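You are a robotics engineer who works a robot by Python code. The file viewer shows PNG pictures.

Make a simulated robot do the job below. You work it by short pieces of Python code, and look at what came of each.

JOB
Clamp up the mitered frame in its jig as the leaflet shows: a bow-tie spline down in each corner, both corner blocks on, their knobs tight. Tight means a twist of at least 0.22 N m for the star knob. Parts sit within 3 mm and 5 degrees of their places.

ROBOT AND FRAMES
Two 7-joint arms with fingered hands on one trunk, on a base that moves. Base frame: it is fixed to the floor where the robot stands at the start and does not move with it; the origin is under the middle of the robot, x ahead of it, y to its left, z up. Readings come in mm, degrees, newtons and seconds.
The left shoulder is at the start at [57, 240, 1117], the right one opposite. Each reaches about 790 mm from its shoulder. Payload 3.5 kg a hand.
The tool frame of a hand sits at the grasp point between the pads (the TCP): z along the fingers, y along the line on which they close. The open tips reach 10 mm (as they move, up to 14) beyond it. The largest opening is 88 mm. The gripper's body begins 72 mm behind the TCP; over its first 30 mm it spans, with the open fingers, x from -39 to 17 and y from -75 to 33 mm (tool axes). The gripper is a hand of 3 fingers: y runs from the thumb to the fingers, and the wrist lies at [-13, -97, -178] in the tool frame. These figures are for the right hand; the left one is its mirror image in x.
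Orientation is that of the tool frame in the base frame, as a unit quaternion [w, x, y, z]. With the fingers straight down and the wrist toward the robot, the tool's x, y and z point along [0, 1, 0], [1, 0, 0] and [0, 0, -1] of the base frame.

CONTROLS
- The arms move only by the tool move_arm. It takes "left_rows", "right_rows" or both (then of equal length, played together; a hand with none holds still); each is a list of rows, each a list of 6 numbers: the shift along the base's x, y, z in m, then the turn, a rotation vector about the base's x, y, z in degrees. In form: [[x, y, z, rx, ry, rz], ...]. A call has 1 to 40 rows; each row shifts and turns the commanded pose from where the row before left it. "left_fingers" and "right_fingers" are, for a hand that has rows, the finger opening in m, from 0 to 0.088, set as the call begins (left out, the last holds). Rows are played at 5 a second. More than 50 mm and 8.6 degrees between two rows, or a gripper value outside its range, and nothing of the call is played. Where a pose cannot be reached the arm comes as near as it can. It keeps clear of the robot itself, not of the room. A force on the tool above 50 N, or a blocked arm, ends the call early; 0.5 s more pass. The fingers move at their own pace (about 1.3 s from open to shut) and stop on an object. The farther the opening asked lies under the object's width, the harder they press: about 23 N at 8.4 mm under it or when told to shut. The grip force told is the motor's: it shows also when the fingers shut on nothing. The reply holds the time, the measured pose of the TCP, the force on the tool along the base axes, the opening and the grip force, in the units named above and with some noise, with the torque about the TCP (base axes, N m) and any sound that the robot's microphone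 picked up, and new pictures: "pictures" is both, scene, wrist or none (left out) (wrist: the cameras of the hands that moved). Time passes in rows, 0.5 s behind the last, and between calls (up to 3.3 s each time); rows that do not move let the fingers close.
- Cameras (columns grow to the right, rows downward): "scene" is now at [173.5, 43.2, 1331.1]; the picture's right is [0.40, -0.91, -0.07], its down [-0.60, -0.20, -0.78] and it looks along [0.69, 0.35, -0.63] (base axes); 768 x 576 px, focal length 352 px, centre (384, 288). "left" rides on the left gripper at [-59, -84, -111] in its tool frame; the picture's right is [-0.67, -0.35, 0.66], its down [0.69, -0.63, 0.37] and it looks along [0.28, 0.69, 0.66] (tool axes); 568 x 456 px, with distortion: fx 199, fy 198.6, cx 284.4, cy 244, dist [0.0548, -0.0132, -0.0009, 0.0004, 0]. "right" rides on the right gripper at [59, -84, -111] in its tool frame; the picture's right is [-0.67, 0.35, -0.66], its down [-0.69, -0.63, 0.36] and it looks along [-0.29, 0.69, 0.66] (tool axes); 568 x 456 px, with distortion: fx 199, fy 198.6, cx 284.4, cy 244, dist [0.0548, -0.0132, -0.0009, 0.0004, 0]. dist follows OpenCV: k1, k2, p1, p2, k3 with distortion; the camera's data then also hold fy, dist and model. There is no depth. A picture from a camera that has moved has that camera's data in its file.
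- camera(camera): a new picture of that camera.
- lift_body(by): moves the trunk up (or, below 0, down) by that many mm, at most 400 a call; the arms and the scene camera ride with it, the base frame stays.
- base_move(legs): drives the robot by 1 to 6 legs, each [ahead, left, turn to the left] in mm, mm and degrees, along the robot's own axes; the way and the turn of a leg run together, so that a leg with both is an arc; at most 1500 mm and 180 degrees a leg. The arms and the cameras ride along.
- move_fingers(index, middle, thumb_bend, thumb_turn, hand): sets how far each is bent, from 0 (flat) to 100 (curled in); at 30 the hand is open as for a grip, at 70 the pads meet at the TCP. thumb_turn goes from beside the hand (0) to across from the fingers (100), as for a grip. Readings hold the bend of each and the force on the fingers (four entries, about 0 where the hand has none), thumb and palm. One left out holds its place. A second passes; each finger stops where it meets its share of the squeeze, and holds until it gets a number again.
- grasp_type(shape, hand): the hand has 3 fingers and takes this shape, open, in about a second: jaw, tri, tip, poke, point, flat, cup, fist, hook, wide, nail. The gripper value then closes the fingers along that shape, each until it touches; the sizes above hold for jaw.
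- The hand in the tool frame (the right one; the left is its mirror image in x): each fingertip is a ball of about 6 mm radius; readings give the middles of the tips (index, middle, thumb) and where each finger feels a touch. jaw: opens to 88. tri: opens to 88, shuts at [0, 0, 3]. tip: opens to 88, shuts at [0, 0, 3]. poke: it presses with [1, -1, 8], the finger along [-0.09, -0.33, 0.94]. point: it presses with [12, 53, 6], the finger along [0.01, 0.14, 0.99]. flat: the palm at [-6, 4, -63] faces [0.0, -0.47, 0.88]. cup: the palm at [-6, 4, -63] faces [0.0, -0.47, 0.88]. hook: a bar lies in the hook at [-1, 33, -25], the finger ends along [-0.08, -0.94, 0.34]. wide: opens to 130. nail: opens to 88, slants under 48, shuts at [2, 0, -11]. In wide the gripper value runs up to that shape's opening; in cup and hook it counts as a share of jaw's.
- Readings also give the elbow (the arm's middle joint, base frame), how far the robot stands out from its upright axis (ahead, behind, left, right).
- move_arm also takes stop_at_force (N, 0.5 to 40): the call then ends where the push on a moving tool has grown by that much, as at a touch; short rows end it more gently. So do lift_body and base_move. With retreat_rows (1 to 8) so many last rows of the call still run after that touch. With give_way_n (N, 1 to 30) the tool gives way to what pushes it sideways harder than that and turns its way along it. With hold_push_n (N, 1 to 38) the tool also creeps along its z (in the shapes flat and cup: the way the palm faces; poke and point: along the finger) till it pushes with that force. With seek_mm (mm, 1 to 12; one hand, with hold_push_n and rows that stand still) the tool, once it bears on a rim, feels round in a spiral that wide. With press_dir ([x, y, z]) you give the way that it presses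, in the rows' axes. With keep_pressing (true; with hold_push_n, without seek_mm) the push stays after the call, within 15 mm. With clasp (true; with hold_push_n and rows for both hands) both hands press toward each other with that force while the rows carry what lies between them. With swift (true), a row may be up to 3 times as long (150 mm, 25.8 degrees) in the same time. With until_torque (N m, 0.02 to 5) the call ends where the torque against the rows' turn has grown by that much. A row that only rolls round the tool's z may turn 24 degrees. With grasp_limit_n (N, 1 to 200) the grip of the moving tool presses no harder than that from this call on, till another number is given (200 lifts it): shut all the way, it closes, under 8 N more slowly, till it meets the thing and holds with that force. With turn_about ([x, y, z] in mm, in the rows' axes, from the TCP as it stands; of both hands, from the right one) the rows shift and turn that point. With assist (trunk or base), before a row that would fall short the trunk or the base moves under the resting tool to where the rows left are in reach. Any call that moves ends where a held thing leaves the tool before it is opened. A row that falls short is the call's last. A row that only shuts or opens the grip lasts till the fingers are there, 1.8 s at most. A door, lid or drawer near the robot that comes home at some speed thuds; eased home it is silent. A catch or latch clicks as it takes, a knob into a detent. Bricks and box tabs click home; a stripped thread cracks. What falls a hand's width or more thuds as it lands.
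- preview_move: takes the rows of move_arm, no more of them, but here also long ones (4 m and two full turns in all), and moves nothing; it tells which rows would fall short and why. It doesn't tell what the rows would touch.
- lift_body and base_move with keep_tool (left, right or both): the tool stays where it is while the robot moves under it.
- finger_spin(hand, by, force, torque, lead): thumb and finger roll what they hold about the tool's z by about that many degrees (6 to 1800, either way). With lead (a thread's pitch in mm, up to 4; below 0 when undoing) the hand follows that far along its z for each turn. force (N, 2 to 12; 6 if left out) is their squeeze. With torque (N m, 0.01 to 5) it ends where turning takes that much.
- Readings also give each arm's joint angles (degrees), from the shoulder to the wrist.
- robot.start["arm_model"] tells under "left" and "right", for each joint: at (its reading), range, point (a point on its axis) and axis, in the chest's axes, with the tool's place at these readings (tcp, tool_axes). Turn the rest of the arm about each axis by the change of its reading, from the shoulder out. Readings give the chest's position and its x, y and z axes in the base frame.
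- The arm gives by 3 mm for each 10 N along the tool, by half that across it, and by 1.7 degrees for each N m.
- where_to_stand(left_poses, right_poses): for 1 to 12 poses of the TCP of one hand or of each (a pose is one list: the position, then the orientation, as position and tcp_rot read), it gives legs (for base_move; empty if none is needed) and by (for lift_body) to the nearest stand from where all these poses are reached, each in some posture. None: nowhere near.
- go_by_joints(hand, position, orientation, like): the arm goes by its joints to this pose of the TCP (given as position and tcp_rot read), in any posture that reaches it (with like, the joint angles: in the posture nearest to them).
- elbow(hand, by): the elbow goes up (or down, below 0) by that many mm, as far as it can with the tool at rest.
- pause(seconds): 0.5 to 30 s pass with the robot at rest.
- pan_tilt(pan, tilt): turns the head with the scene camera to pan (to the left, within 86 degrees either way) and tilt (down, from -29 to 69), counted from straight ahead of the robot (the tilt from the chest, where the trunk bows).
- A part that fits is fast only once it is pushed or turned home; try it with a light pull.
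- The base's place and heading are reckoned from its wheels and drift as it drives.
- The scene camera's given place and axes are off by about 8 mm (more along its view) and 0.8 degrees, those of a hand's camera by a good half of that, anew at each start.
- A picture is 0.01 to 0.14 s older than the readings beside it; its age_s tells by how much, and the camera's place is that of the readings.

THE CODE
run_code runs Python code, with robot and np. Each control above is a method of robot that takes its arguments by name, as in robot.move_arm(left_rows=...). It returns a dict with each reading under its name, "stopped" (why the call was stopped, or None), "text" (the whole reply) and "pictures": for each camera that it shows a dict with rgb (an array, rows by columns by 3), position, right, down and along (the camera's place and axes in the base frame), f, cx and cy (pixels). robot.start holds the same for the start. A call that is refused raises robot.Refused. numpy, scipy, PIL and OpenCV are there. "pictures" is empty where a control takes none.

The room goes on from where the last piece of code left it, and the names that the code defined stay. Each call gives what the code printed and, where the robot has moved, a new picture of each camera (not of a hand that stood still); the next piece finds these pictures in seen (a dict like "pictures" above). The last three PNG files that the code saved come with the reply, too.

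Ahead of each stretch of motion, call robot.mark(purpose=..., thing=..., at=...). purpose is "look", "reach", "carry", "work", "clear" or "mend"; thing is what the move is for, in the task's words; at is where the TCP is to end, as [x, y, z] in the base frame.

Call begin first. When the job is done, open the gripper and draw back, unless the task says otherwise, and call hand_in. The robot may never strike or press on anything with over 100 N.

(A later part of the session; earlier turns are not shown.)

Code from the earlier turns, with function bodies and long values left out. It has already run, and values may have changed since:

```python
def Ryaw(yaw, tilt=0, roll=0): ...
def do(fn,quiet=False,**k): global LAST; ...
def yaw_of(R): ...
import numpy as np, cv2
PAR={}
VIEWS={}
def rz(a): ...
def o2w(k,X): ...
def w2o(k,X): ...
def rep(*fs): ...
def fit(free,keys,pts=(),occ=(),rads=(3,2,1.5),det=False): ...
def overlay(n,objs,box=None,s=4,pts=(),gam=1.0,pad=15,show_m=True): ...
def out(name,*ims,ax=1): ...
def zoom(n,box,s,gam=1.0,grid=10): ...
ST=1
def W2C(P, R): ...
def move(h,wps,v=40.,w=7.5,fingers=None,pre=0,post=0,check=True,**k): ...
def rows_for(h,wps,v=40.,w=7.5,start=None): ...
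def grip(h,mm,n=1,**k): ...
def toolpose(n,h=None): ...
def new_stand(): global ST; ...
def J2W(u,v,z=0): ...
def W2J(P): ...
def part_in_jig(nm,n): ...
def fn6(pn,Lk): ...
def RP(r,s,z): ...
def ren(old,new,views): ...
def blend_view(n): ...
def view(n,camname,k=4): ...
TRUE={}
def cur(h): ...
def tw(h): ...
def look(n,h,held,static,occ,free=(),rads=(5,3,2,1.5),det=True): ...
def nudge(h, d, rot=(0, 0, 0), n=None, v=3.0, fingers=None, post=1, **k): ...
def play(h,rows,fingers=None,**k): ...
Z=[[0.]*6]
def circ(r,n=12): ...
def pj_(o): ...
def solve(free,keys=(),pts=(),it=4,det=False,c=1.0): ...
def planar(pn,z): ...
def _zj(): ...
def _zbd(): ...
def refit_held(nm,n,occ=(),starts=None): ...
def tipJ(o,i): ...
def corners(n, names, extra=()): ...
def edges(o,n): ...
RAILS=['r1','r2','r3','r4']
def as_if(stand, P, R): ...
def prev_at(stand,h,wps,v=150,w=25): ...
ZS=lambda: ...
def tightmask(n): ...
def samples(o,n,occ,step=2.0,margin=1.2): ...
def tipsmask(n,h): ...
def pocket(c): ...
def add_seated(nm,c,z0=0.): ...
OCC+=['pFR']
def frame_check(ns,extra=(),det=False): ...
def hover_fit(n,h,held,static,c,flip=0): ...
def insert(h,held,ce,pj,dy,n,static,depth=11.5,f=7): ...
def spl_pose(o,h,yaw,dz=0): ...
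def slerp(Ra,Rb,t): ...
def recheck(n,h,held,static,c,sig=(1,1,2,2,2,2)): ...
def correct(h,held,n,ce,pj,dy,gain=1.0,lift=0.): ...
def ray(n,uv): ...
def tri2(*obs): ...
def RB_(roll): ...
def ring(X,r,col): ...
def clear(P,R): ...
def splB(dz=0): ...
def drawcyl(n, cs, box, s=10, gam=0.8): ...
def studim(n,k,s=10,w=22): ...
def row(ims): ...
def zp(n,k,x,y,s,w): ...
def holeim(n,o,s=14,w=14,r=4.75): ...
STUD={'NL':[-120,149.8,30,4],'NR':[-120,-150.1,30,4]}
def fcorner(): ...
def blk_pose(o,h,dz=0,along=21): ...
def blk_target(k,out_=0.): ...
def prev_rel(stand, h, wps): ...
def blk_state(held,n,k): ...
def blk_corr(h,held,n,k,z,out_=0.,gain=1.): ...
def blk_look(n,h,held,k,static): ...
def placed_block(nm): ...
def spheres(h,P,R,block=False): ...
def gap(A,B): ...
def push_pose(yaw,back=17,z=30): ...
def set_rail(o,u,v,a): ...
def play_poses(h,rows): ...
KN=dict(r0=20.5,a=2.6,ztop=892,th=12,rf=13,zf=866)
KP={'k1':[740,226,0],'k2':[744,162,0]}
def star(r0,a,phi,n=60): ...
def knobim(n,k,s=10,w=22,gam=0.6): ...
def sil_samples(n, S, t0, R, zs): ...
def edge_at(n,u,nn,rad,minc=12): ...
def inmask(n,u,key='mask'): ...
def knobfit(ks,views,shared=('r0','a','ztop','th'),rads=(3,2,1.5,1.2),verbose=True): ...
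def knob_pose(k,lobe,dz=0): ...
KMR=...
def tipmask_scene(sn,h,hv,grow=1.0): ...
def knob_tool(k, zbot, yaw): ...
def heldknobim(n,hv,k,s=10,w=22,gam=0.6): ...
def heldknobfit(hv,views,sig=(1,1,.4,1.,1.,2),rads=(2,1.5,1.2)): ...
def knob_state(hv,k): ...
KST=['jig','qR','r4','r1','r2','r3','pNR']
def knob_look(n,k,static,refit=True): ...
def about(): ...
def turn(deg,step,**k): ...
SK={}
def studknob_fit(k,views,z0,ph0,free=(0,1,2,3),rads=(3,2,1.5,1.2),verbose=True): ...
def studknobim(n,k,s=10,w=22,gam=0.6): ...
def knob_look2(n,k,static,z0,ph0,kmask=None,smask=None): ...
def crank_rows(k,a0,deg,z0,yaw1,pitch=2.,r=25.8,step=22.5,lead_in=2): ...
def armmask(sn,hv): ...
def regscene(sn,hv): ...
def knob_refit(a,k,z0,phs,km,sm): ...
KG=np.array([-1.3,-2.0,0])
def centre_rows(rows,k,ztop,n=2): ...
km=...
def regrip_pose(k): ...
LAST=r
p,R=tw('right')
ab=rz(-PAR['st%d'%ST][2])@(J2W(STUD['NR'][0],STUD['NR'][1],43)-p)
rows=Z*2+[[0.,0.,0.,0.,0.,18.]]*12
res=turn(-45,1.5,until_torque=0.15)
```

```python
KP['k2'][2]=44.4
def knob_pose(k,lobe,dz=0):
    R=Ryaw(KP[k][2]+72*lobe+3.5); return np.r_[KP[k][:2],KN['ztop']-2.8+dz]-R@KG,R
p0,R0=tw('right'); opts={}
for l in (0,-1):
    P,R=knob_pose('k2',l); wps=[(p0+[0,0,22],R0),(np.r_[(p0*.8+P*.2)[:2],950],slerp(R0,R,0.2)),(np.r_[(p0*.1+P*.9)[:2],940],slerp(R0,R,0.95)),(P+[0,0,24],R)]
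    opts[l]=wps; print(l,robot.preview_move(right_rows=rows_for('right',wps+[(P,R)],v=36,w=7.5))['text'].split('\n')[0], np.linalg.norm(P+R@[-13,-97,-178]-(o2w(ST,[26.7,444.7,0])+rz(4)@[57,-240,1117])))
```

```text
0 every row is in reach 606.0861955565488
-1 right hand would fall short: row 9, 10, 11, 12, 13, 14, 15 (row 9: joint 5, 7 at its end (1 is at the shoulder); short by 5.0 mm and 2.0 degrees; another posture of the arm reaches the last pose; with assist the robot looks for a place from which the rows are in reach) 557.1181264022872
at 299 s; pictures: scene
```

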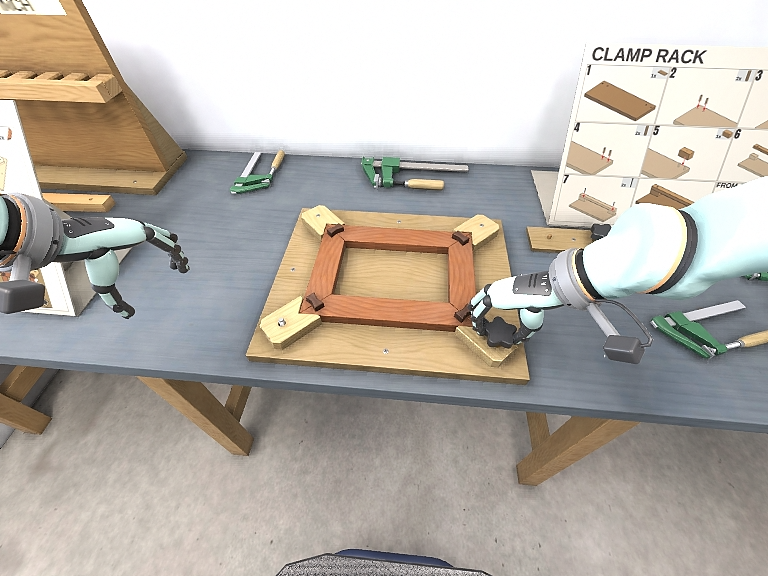

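```python
robot.mark(purpose="clear",thing="star knob",at=list(w2o(ST,p0+[0,0,22])))
res=play('right',Z*2,fingers=56)
P,R=knob_pose('k2',0); robot.mark(purpose="reach",thing="star knob",at=list(w2o(ST,P)))
res=move('right',opts[0],v=36)
view('r101','right'); view('s101','scene'); print(LAST['right_fingertips'],LAST['right_joint angles'])
VIEWS['s101']['kmask']=[]; regscene('s101','r101'); studknob_fit('NR',['s101'],19.5,75,rads=(2,1.5,1.2))
fit(['vr101'],[(o,'r101') for o in ['jig','bR','r4','r1']],occ=OCC,rads=(2.5,1.5,1.2),det=True); TRUE['right']=('r101',LAST)
row([knobim('r101','k2',7,50),knobim('s101','k2',12,29),studknobim('s101','NR',10,30)]).save('a.png')
```

```text
t 300.3 stopped None base [26.7, 444.7, 6.2] chest [55.5, 451.7, 1118.4]
  right [481.9, 388.3, 917.2] yaw 75.7 z [-0.002, -0.004, -1.0] F [-0.4, 0.8, 0.2] T [0.01, 0.0, 0.0] w 57.7 g 0.1
  >> ["right joints allow a turn about the tool's z of: [160.0, -360.0]"]
  ff [0.0, 0.0, 0.0, 0.0, 0.0, 0.0] mean [-0.02, 0.42, 0.56]
t 303.2 stopped None base [26.7, 444.7, 6.2] chest [56.6, 451.0, 1115.9]
  right [759.4, 192.4, 911.9] yaw 50.1 z [0.002, 0.006, -1.0] F [0.3, -0.1, -0.5] T [-0.02, -0.03, 0.01] w 57.7 g 0.0
  >> ["right joints allow a turn about the tool's z of: [40.0, 0.0]"]
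[[5.1, 33.7, 3.7], [-9.6, 34.0, 4.9], [-0.3, -34.8, 3.9]] [100.6, 51.8, -122.1, 36.6, -26.6, 60.8, 97.9]
vs101 [0.25, -0.68, 0.55, 0.03, 0.03, -0.04] +- [0.29, 0.24, 0.15, 0.02, 0.03, 0.02]
   s101 66 0.23
NR foot z, lobe angle, dx, dy [19.6 76.4 -0.  -0.1]
   jig r101 141 rms 0.15 med 0.11
   bR r101 217 rms 0.36 med 0.25
   r4 r101 29 rms 0.53 med 0.56
   r1 r101 9 rms 0.19 med 0.18
at 303 s; pictures: scene, right
```

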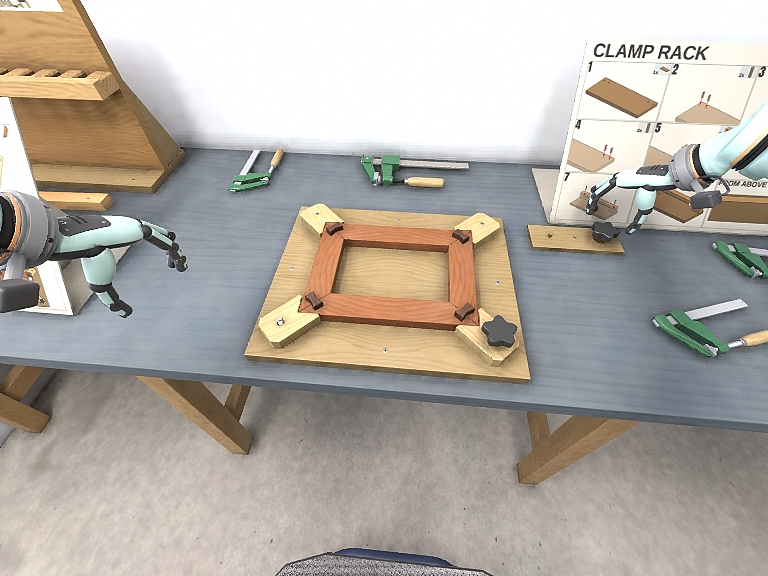

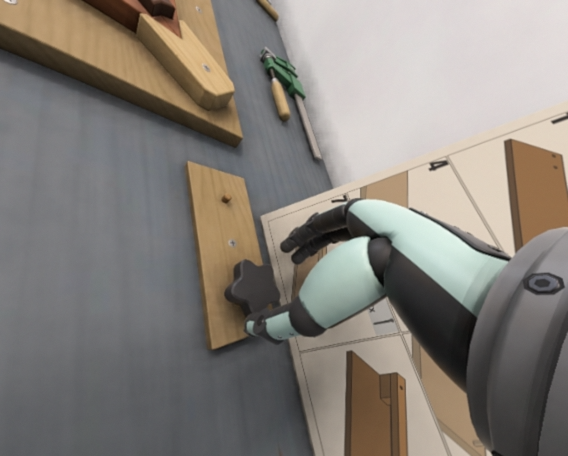

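```python
VIEWS['r101']['kmask']=[[(240,310),(262,303),(300,290),(330,250),(360,340),(240,350)]]
knobfit(['k2'],{'k2':['r101','s101']},shared=(),rads=(2,1.5,1.2))
P,R=knob_pose('k2',0); print(tw('right')[0],P)
res=move('right',[(P,R)],v=12)
res=grip('right',0,n=3,grasp_limit_n=10)
view('r102','right'); view('s102','scene')
fit(['vr102'],[(o,'r102') for o in ['jig','bR']],occ=OCC,rads=(2.5,1.5,1.2)); regscene('s102','r102'); TRUE['right']=('r102',LAST)
VIEWS['r102']['kmask']=KMR; tipmask_scene('s102','right','r102')
knobfit(['k2'],{'k2':['r102','s102']},shared=(),rads=(2,1.5,1.2))
Pt,Rt=toolpose('r102'); KH=dict(t=Rt.T@(np.r_[KP['k2'][:2],KN['ztop']]-Pt),R=Rt.T@rz(KP['k2'][2])); print(KH['t'],KP['k2'][2]-yaw_of(Rt),Rt[:,2].round(3))
row([knobim('r102','k2',7,50),knobim('s102','k2',12,29)]).save('b.png')
```

```text
k2 r101 36 0.31 0.19
   k2 s101 58 0.34 0.26
{'k2': [743.43, 163.35, 43.88]} {'r0': 20.0, 'a': 3.09, 'ztop': 890.96, 'th': 11.13, 'rf': 12.0, 'zf': 866.3}
[746.8 163.6 911.7] [743.8 165.7 888.2]
t 305.0 stopped None base [26.7, 444.7, 6.2] chest [56.3, 450.9, 1115.9]
  right [752.6, 197.0, 890.1] yaw 49.8 z [0.003, 0.001, -1.0] F [-0.4, -0.2, -0.1] T [0.0, 0.01, -0.01] w 57.7 g 0.1
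  >> ["right joints allow a turn about the tool's z of: [30.0, -10.0]"]
t 306.9 stopped None base [26.7, 444.7, 6.2] chest [56.5, 450.9, 1115.9]
  right [752.6, 196.8, 889.9] yaw 49.8 z [0.003, 0.001, -1.0] F [0.2, -0.7, -0.3] T [-0.03, 0.02, -0.01] w 30.4 g 7.5
  >> ["right joints allow a turn about the tool's z of: [30.0, -10.0]"]
  tips [[6.5, 19.3, 3.1], [-9.5, 19.7, 2.8], [0.1, -25.2, 2.7]] [3.0, 3.2, 0.1, 0.1, 6.5, 0.0]
vs102 [0.23, -0.55, 0.35, 0.04, 0.03, -0.04] +- [0.29, 0.24, 0.15, 0.02, 0.03, 0.02]
   k2 r102 25 0.33 0.23
   k2 s102 24 0.29 0.15
{'k2': [742.66, 164.26, 45.91]} {'r0': 20.0, 'a': 3.09, 'ztop': 890.96, 'th': 11.13, 'rf': 12.0, 'zf': 866.3}
[-3.3 -1.5 -1.9] -1.5677878578258273 [ 0. -0. -1.]
at 307 s; pictures: scene, right, b.png
```

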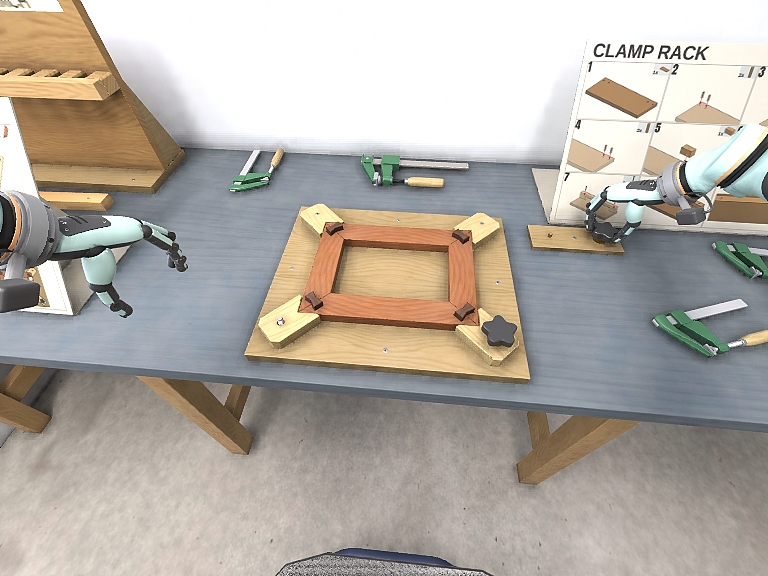

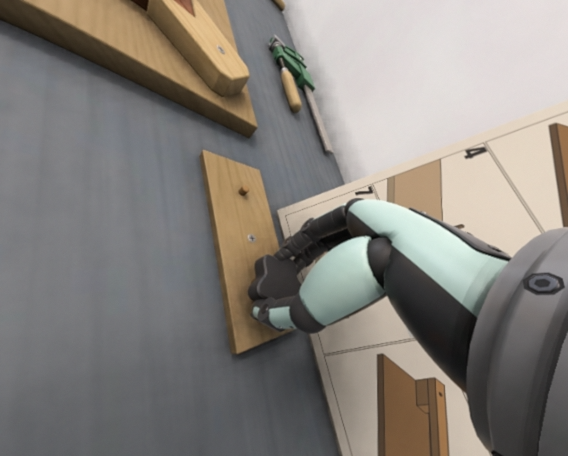

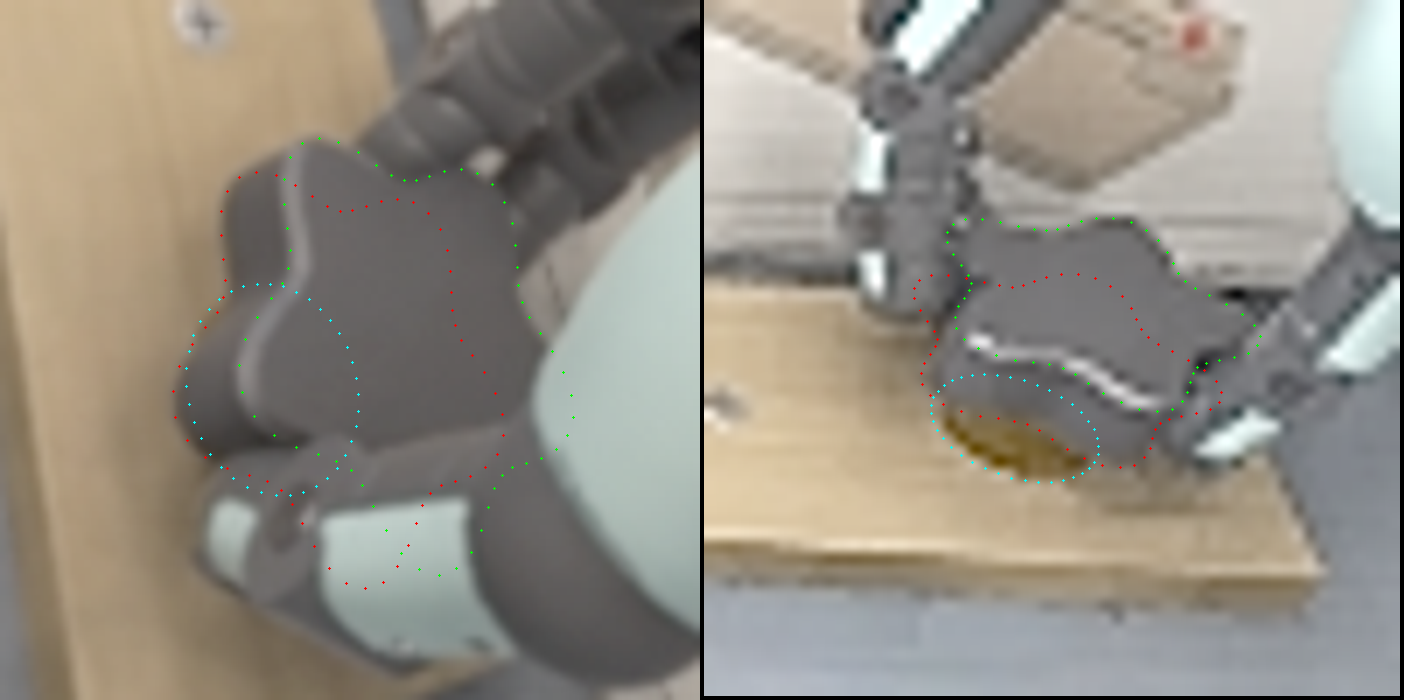

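```python
KH['t']=np.array([-2.0,-2.4,-3.1])
bx,by,bh=LAST['robot x, y, heading']; b0=o2w(ST,[bx,by,0]); h0=bh+PAR['st%d'%ST][2]; sh=rz(h0)@np.array([0,300.,0]); print(b0,h0,b0+sh)
p0,R0=tw('right')
for y0 in (146,158):
    PT,RT=knob_tool('NL',58,y0); Q=PT-sh
    wps=[(p0+[0,0,22],R0),(np.r_[(p0*.85+Q*.15)[:2],950],slerp(R0,RT,0.12)),(Q,RT)]
    r1_=rows_for('right',wps,v=60,w=12); r2_=rows_for('right',[(Q-[0,0,33],RT)]+[(Q-[0,0,33],Ryaw(y)) for y in np.linspace(y0-35,-50,6)],v=60,w=14,start=W2C(Q,RT))
    print(y0,len(r1_),len(r2_),robot.preview_move(right_rows=r1_+r2_)['text'].split('\n')[0])
pl,Rl=tw('left'); print(pl+sh,o2w(ST,LAST['left_elbow'])+sh)
```

```text
[ 24.1 444.6   0. ] 3.9754607169422904 [  3.3 743.9   0. ]
146 10 16 every row is in reach
158 11 17 every row is in reach
[ 400.3 1084.7 1000.9] [  66.8 1276.8 1210.3]
at 307 s; pictures: scene
```

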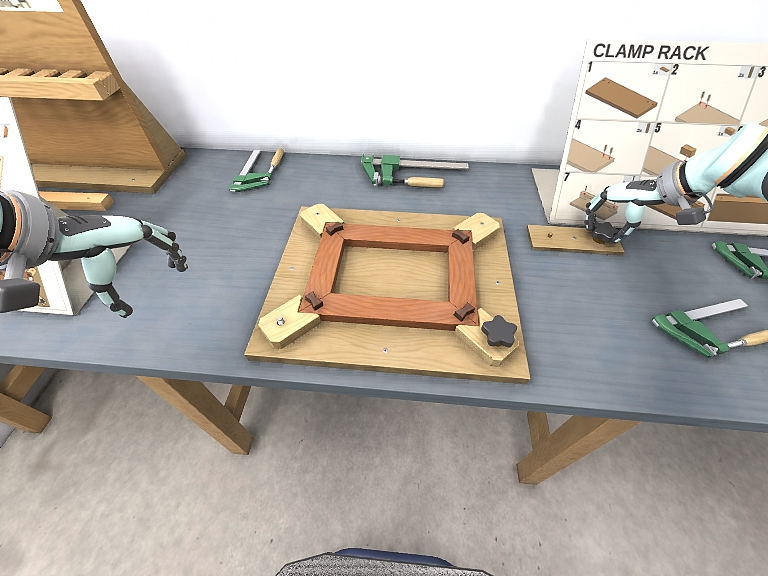

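```python
PT,RT=knob_tool('NL',59,150); Q=PT-sh
robot.mark(purpose="carry",thing="star knob",at=list(w2o(ST,PT-[0,0,33])))
res=move('right',[(p0+[0,0,24],R0),(np.r_[(p0*.85+Q*.15)[:2],950],slerp(R0,RT,0.12)),(Q,RT)],v=30,w=8)
print(LAST['right_fingertips'],LAST['right_finger forces'])
assert res is not None and res['stopped'] is None and LAST['right_width']>24
res=do('base_move',legs=[[0,300,0]]); new_stand()
view('s103','scene'); view('r103','right'); view('l103','left')
out('a.png',overlay('s103',RAILS+['jig','bL','bR','qL','qR'],box=[400,170,768,420],s=4,gam=0.9))
out('b.png',overlay('r103',RAILS+['jig','bL','bR','qL','qR'],box=[0,0,568,456],s=2,gam=0.9))
```

```text
t 311.2 stopped None base [26.7, 444.7, 6.2] chest [55.1, 450.8, 1118.8]
  right [481.4, 385.5, 957.4] yaw 151.8 z [0.002, 0.001, -1.0] F [-0.7, 0.4, -0.7] T [0.02, 0.01, -0.03] w 30.0 g 10.6
  >> ["right joints allow a turn about the tool's z of: [80.0, -260.0]"]
[[5.6, 17.8, 3.5], [-9.7, 18.9, 2.9], [-0.6, -24.8, 2.2]] [5.2, 6.5, 0.1, 0.1, 9.8, 0.0]
t 313.7 stopped None base [-5.2, 745.4, 6.6] chest [18.8, 751.5, 1118.5]
  left [373.3, 1103.5, 1000.1] yaw -13.8 z [-0.002, -0.004, -1.0] F [-0.6, 0.0, 0.1] T [0.0, 0.0, 0.01] w 62.0 g 0.1
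  right [443.8, 686.7, 957.1] yaw 152.2 z [-0.001, 0.002, -1.0] F [0.0, 0.4, -0.2] T [0.01, 0.04, 0.0] w 29.6 g 10.5
at 314 s; pictures: scene, right, left, a.png, b.png
```

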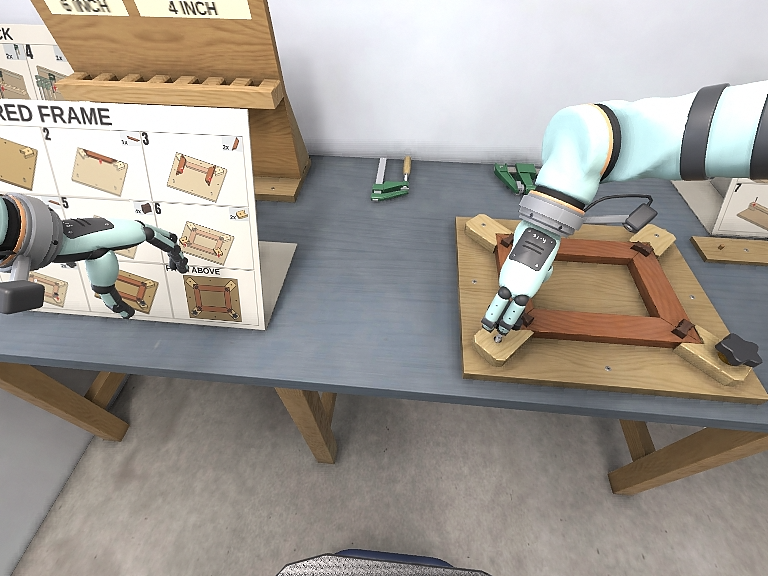

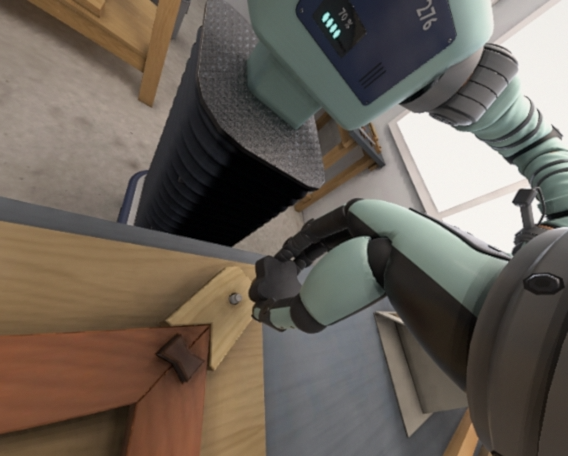

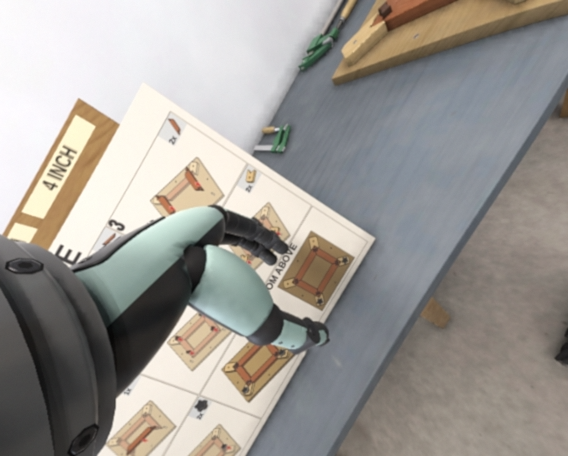

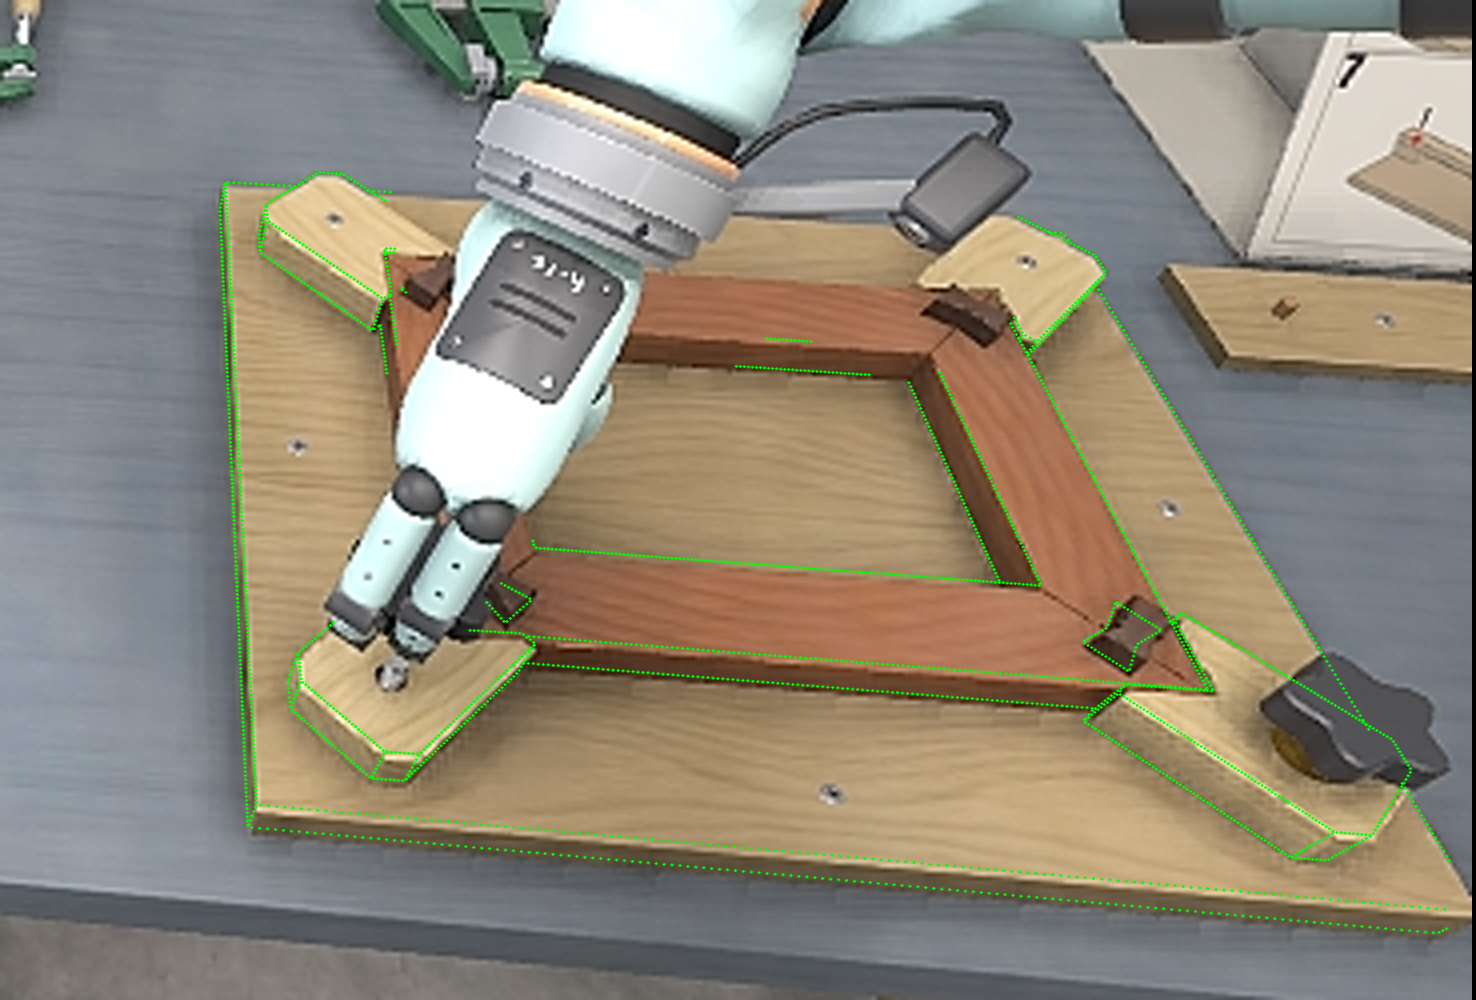

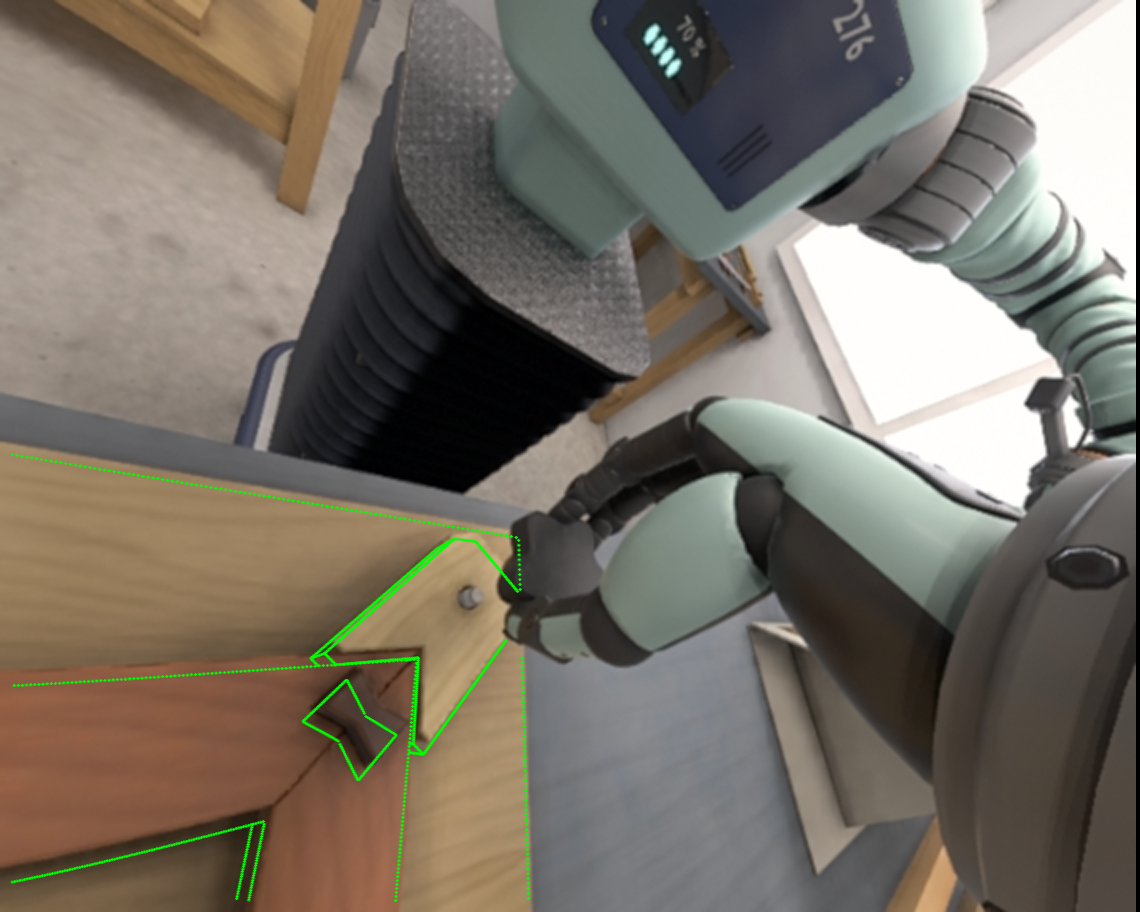

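```python
st='st%d'%ST
VIEWS['s103']['mask']=armmask('s103','r103')
fit([st],[(o,'s103') for o in ['jig','bL','bR','qL','qR']+RAILS],occ=OCC,rads=(4,3,2,1.5)); rep(st)
VIEWS['r103']['mask']=list(VIEWS['r103']['mask'])+[[(244,282),(254,252),(270,248),(310,260),(310,310),(245,305)]]
KSL=['jig','qL','r2','r3','pNL']
fit(['vr103'],[(o,'r103') for o in KSL],occ=OCC,rads=(4,3,2)); 
fit([st,'vs103','vr103','vl103'],[(o,'s103') for o in ['jig','bL','bR','qL','qR']+RAILS]+[(o,'r103') for o in KSL]+[(o,'l103') for o in ['jig','bL']],occ=OCC,rads=(2,1.5,1.2),det=True); rep(st,'vs103','vr103'); TRUE['right']=('r103',LAST)
VIEWS['r103']['kmask']=KMR+[[(250,240),(285,240),(285,262),(250,262)]]
knob_state('r103','NL'); heldknobfit('r103',['r103'],sig=(.5,.7,.5,1,1,2)); knob_state('r103','NL')
row([heldknobim('r103','r103','NL',8,55),heldknobim('s103','r103','NL',12,32)]).save('a.png')
out('b.png',overlay('r103',KSL,box=[100,230,320,456],s=5,gam=0.8))
```

```text
st9 [12.52, 2.19, -2.39] +- [0.11, 0.23, 0.02]
   jig s103 280 rms 0.27 med 0.17
   bL s103 63 rms 0.42 med 0.23
   bR s103 39 rms 0.41 med 0.18
   qL s103 87 rms 0.33 med 0.15
   qR s103 117 rms 0.30 med 0.19
   r1 s103 55 rms 0.23 med 0.19
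   r2 s103 9 rms 0.15 med 0.11
   r3 s103 170 rms 0.30 med 0.19
   r4 s103 113 rms 0.25 med 0.15
   jig r103 59 rms 0.19 med 0.14
   qL r103 161 rms 0.50 med 0.36
   r2 r103 50 rms 0.60 med 0.45
   r3 r103 100 rms 0.56 med 0.38
   pNL r103 48 rms 0.52 med 0.41
   jig l103 116 rms 0.22 med 0.13
   bL l103 92 rms 0.49 med 0.32
st9 [12.68, 2.07, -2.45] +- [0.39, 0.51, 0.05]
vs103 [-0.28, 0.2, -0.02, 0.01, -0.03, -0.04] +- [0.34, 0.33, 0.31, 0.03, 0.04, 0.04]
vr103 [-0.82, 0.59, -0.01, -0.01, 0.05, -0.02] +- [0.33, 0.39, 0.29, 0.07, 0.07, 0.06]
foot [-120.38, 153.21, 58.99] to stud [0.38, -3.41] lean [-0.01, 0.1] tool yaw 149.7
   r103 17 0.36
shift [-1.6 -0.1  0.1  0.3  2.8 -0.5] t [-3.6 -2.5 -3. ]
foot [-119.92, 153.39, 58.95] to stud [-0.08, -3.59] lean [1.26, 2.56] tool yaw 149.7
at 314 s; pictures: a.png, b.png
```

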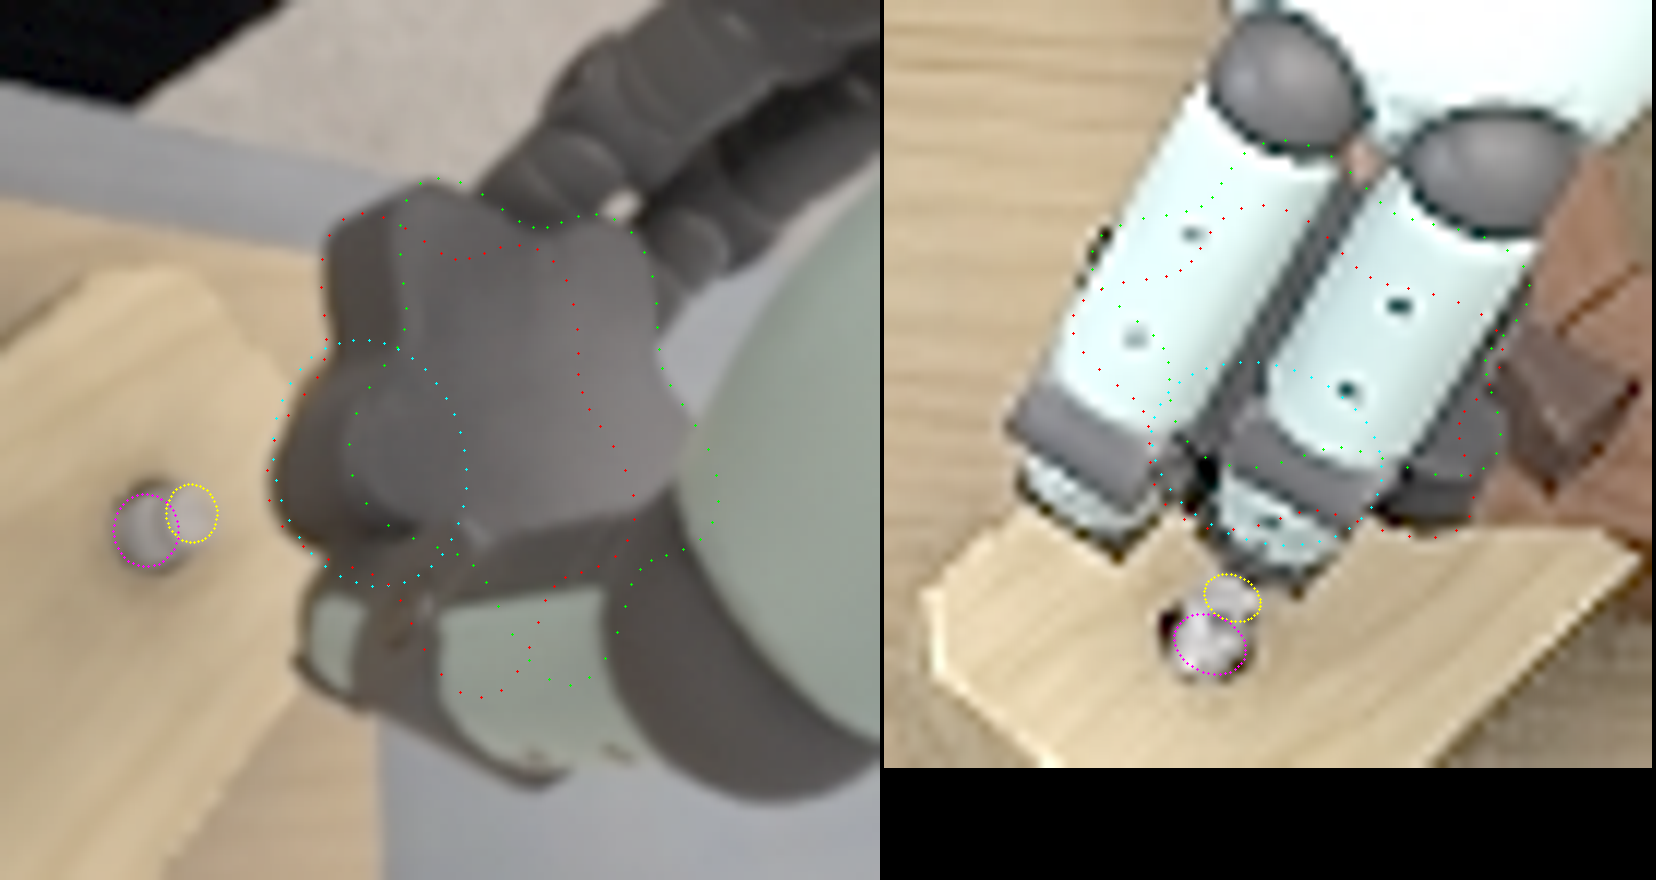

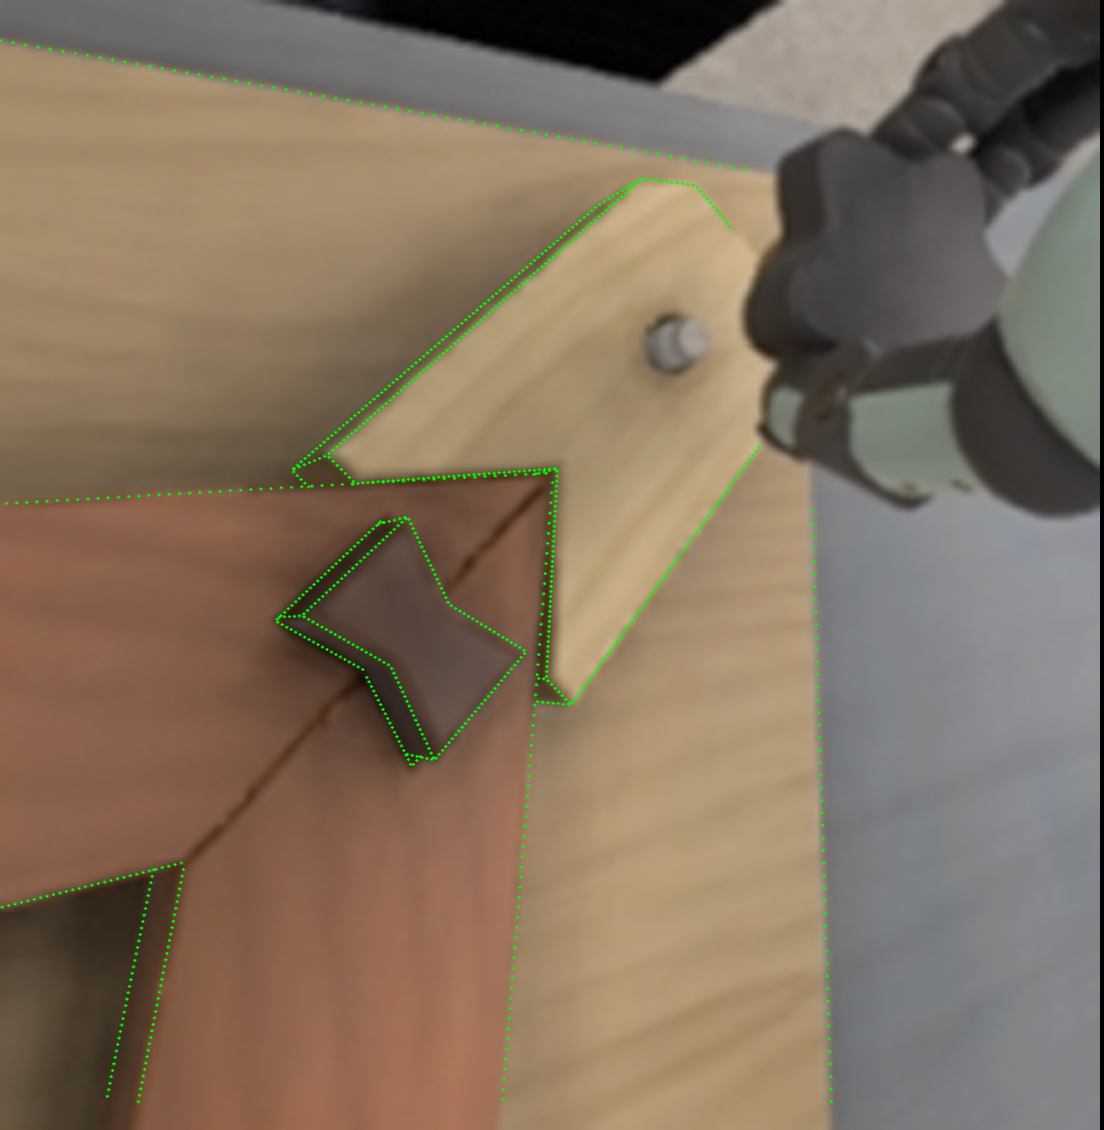

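```python
KH['t']=np.array([-2.6,-2.0,-2.5]); KH['R']=toolpose('r102')[1].T@rz(KP['k2'][2]); KH0={k:v.copy() for k,v in KH.items()}
res_=[]
for n in ('r102','r103','r88','r89'):
    KH.update({k:v.copy() for k,v in KH0.items()}); km_=VIEWS[n]['kmask']; VIEWS[n]['kmask']=KMR+[[(250,240),(285,240),(285,258),(250,258)]]
    print(n); heldknobfit(n,[n],sig=(3,3,.01,.01,.01,3)); VIEWS[n]['kmask']=km_
KH.update(KH0)
bx=[238,244,312,318]
out('a.png',zoom('r102',bx,10,gam=0.5),zoom('r103',bx,10,gam=0.5))
```

```text
r102
   r102 21 0.32
shift [-0.4  0.2  0.   0.   0.   0.3] t [-3.  -1.8 -2.5]
r103
   r103 20 0.43
shift [-1.  -0.1  0.   0.   0.   0.4] t [-3.6 -2.1 -2.5]
r88
   r88 15 0.25
shift [ 0.6 -0.4 -0.  -0.   0.   2.2] t [-2.  -2.4 -2.5]
r89
   r89 20 0.27
shift [ 0.8  0.2 -0.  -0.   0.   1.7] t [-1.8 -1.8 -2.5]
at 314 s; pictures: a.png
```

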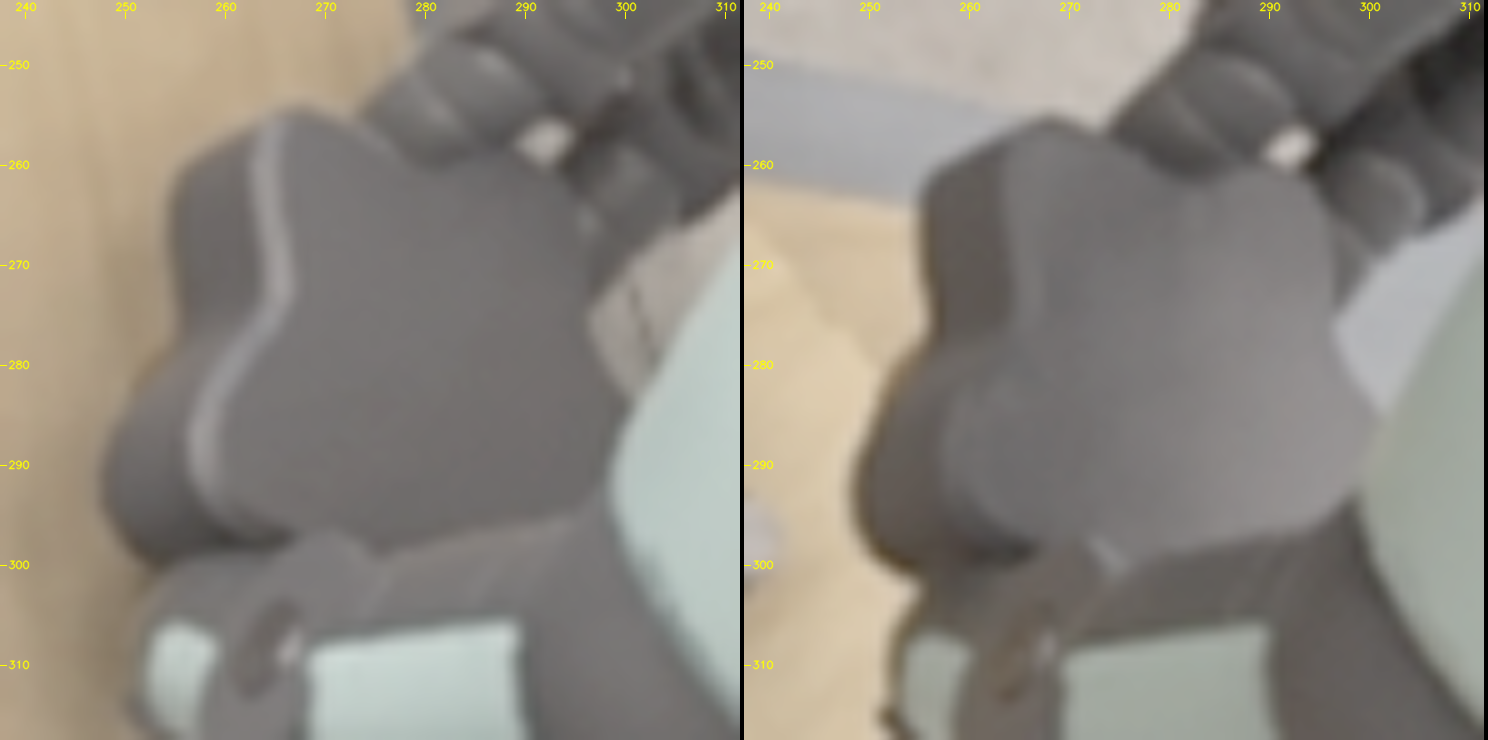

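```python
KH['t']=np.array([-2.7,-2.5,-3.3]); b,ax=knob_state('r103','NL')
d=np.r_[np.array(STUD['NL'][:2])-b[:2],34-b[2]]
res=play('right',nudge('right',d*[1,1,0.6],n=3)+nudge('right',d*[0,0,0.4],n=2)+nudge('right',[0,0,-12],v=1.3),stop_at_force=3)
knob_look('r104','NL',KSL,refit=False)
```

```text
foot [-119.91, 153.74, 59.19] to stud [-0.09, -3.94] lean [-0.01, 0.1] tool yaw 149.7
t 316.9 stopped stopped in row 13 (right hand): the force on the tool changed by as much as was asked; the commanded pose now lies on the row's line, as far along as the tool got base [-5.2, 745.2, 6.5] chest [18.6, 750.4, 1117.9]
  right [446.1, 683.3, 924.4] yaw 152.2 z [-0.001, 0.002, -1.0] F [-0.8, 1.3, -1.0] T [0.02, 0.01, 0.01] w 29.3 g 10.4
  >> ["right joints allow a turn about the tool's z of: [80.0, -360.0]", "stopped in row 13 (right hand): the force on the tool changed by as much as was asked; the commanded pose now lies on the row's line, as far along as the tool got"]
  ff [5.7, 7.2, 0.0, 0.1, 9.4, 0.0] mean None
vr104 [-0.38, -0.62, 0.31, 0.1, 0.12, 0.01] +- [0.15, 0.19, 0.12, 0.07, 0.06, 0.04]
foot [-120.08, 149.7, 26.2] to stud [0.08, 0.1] lean [0.08, 0.03] tool yaw 149.7
at 317 s; pictures: scene, right, a.png
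```

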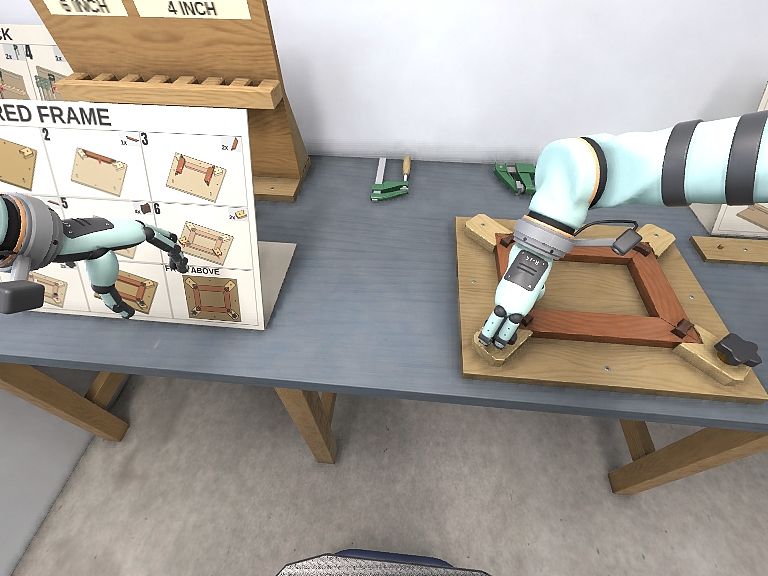

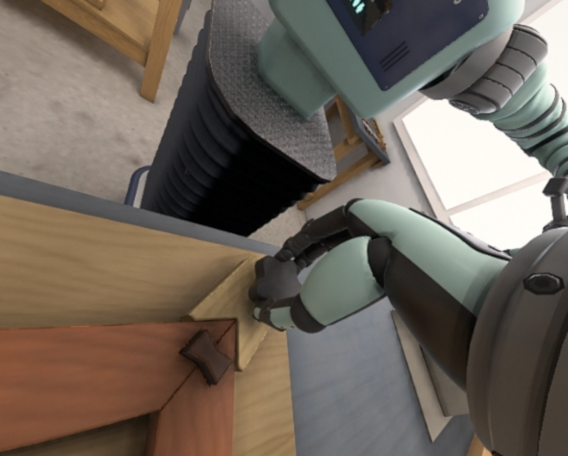

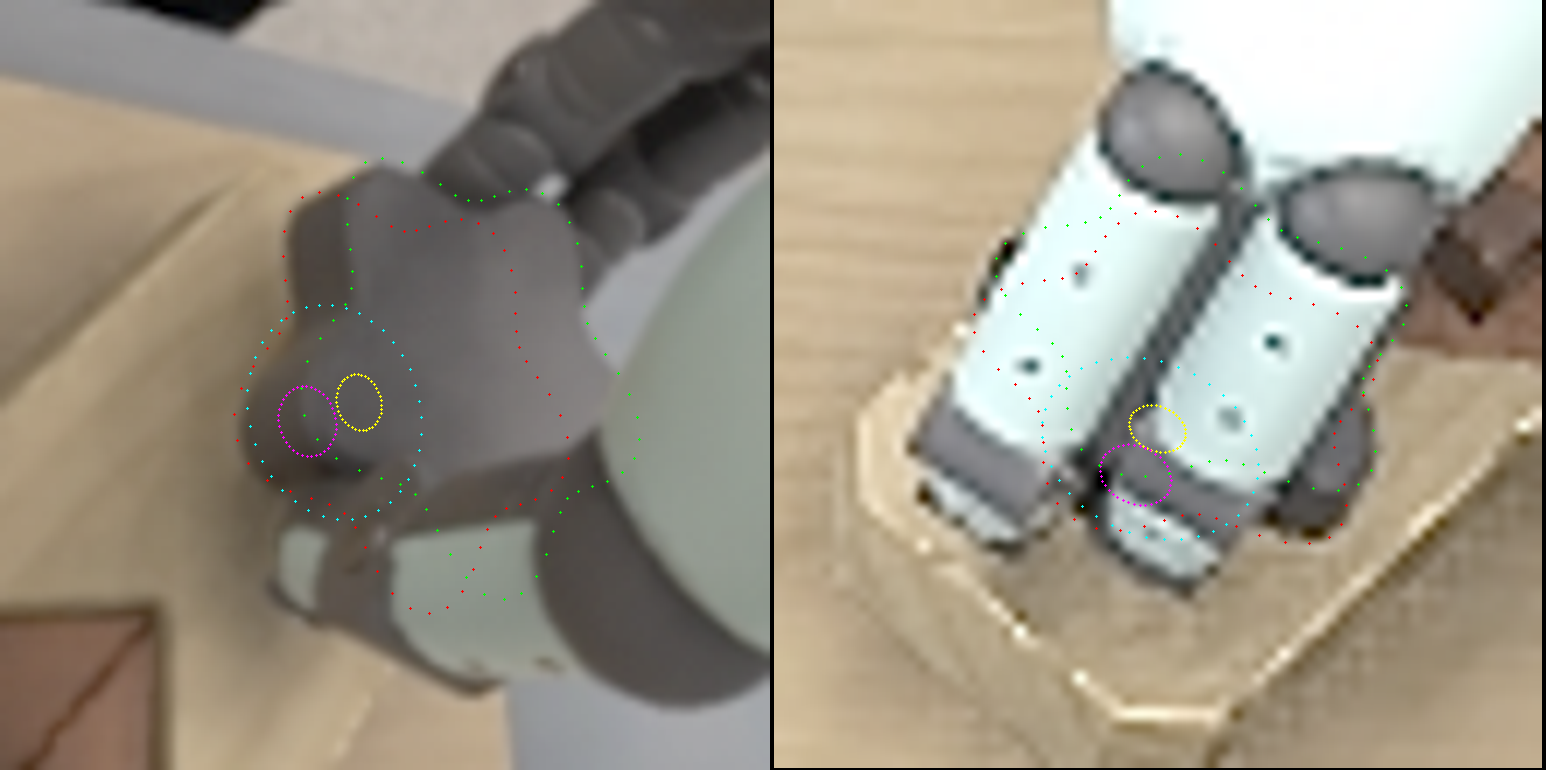

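```python
robot.mark(purpose="work",thing="star knob",at=LAST['right_position'])
rows=[[0.,0.,-0.0008,0.,0.,-7.]]*2+[[0.,0.,0.,0.,0.,-12.]]*15
print(robot.preview_move(right_rows=rows)['text'].split('\n')[0])
KH['t']=np.array([-2.4,-2.4,-3.3])
res=play('right',rows,turn_about=about(),until_torque=0.15)
print(LAST['right_fingertips'],LAST['right_touch'],LAST['right_joint angles'])
KSL2=['jig','qL','r2','r3','pNL','bL','r1']
knob_look2('r105','NL',KSL2,25.2,yaw_of(tw('right')[1])-2)
VIEWS['r105']['kmask']=KMR; studknob_fit('NL',['r105'],25.2,SK['NL'][1],rads=(2,1.5,1.2))
```

```text
every row is in reach
t 320.9 stopped None base [-5.2, 745.2, 6.5] chest [19.5, 750.1, 1118.5]
  right [451.9, 682.0, 923.2] yaw -41.7 z [-0.005, -0.002, -1.0] F [3.3, 0.9, 1.0] T [-0.02, -0.03, 0.01] w 29.5 g 10.7
  >> ["right joints allow a turn about the tool's z of: [40.0, -110.0]"]
  ff [9.0, 6.9, 0.0, 0.0, 9.5, 0.0] mean None
[[4.8, 19.2, 3.6], [-9.7, 18.9, 2.9], [1.7, -23.4, 2.0]] [[3.0, 17.1, 2.9], [-7.1, 16.7, 2.9], [1.3, -19.7, 2.5]] [140.3, 32.7, -129.8, 120.1, 111.4, -75.7, 171.7]
vr105 [-1.21, 0.46, -1.33, 0.05, -0.0, -0.09] +- [0.12, 0.17, 0.13, 0.04, 0.03, 0.02]
TCP [-117.3  149.6   47. ] yaw -44.2 thumb r 21.76 angle(world) 126.4 z 45.0
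   r105 23 0.43
NL foot z, lobe angle, dx, dy [ 25.5 -47.3  -0.   -0. ]
at 321 s; pictures: scene, right, a.png
```

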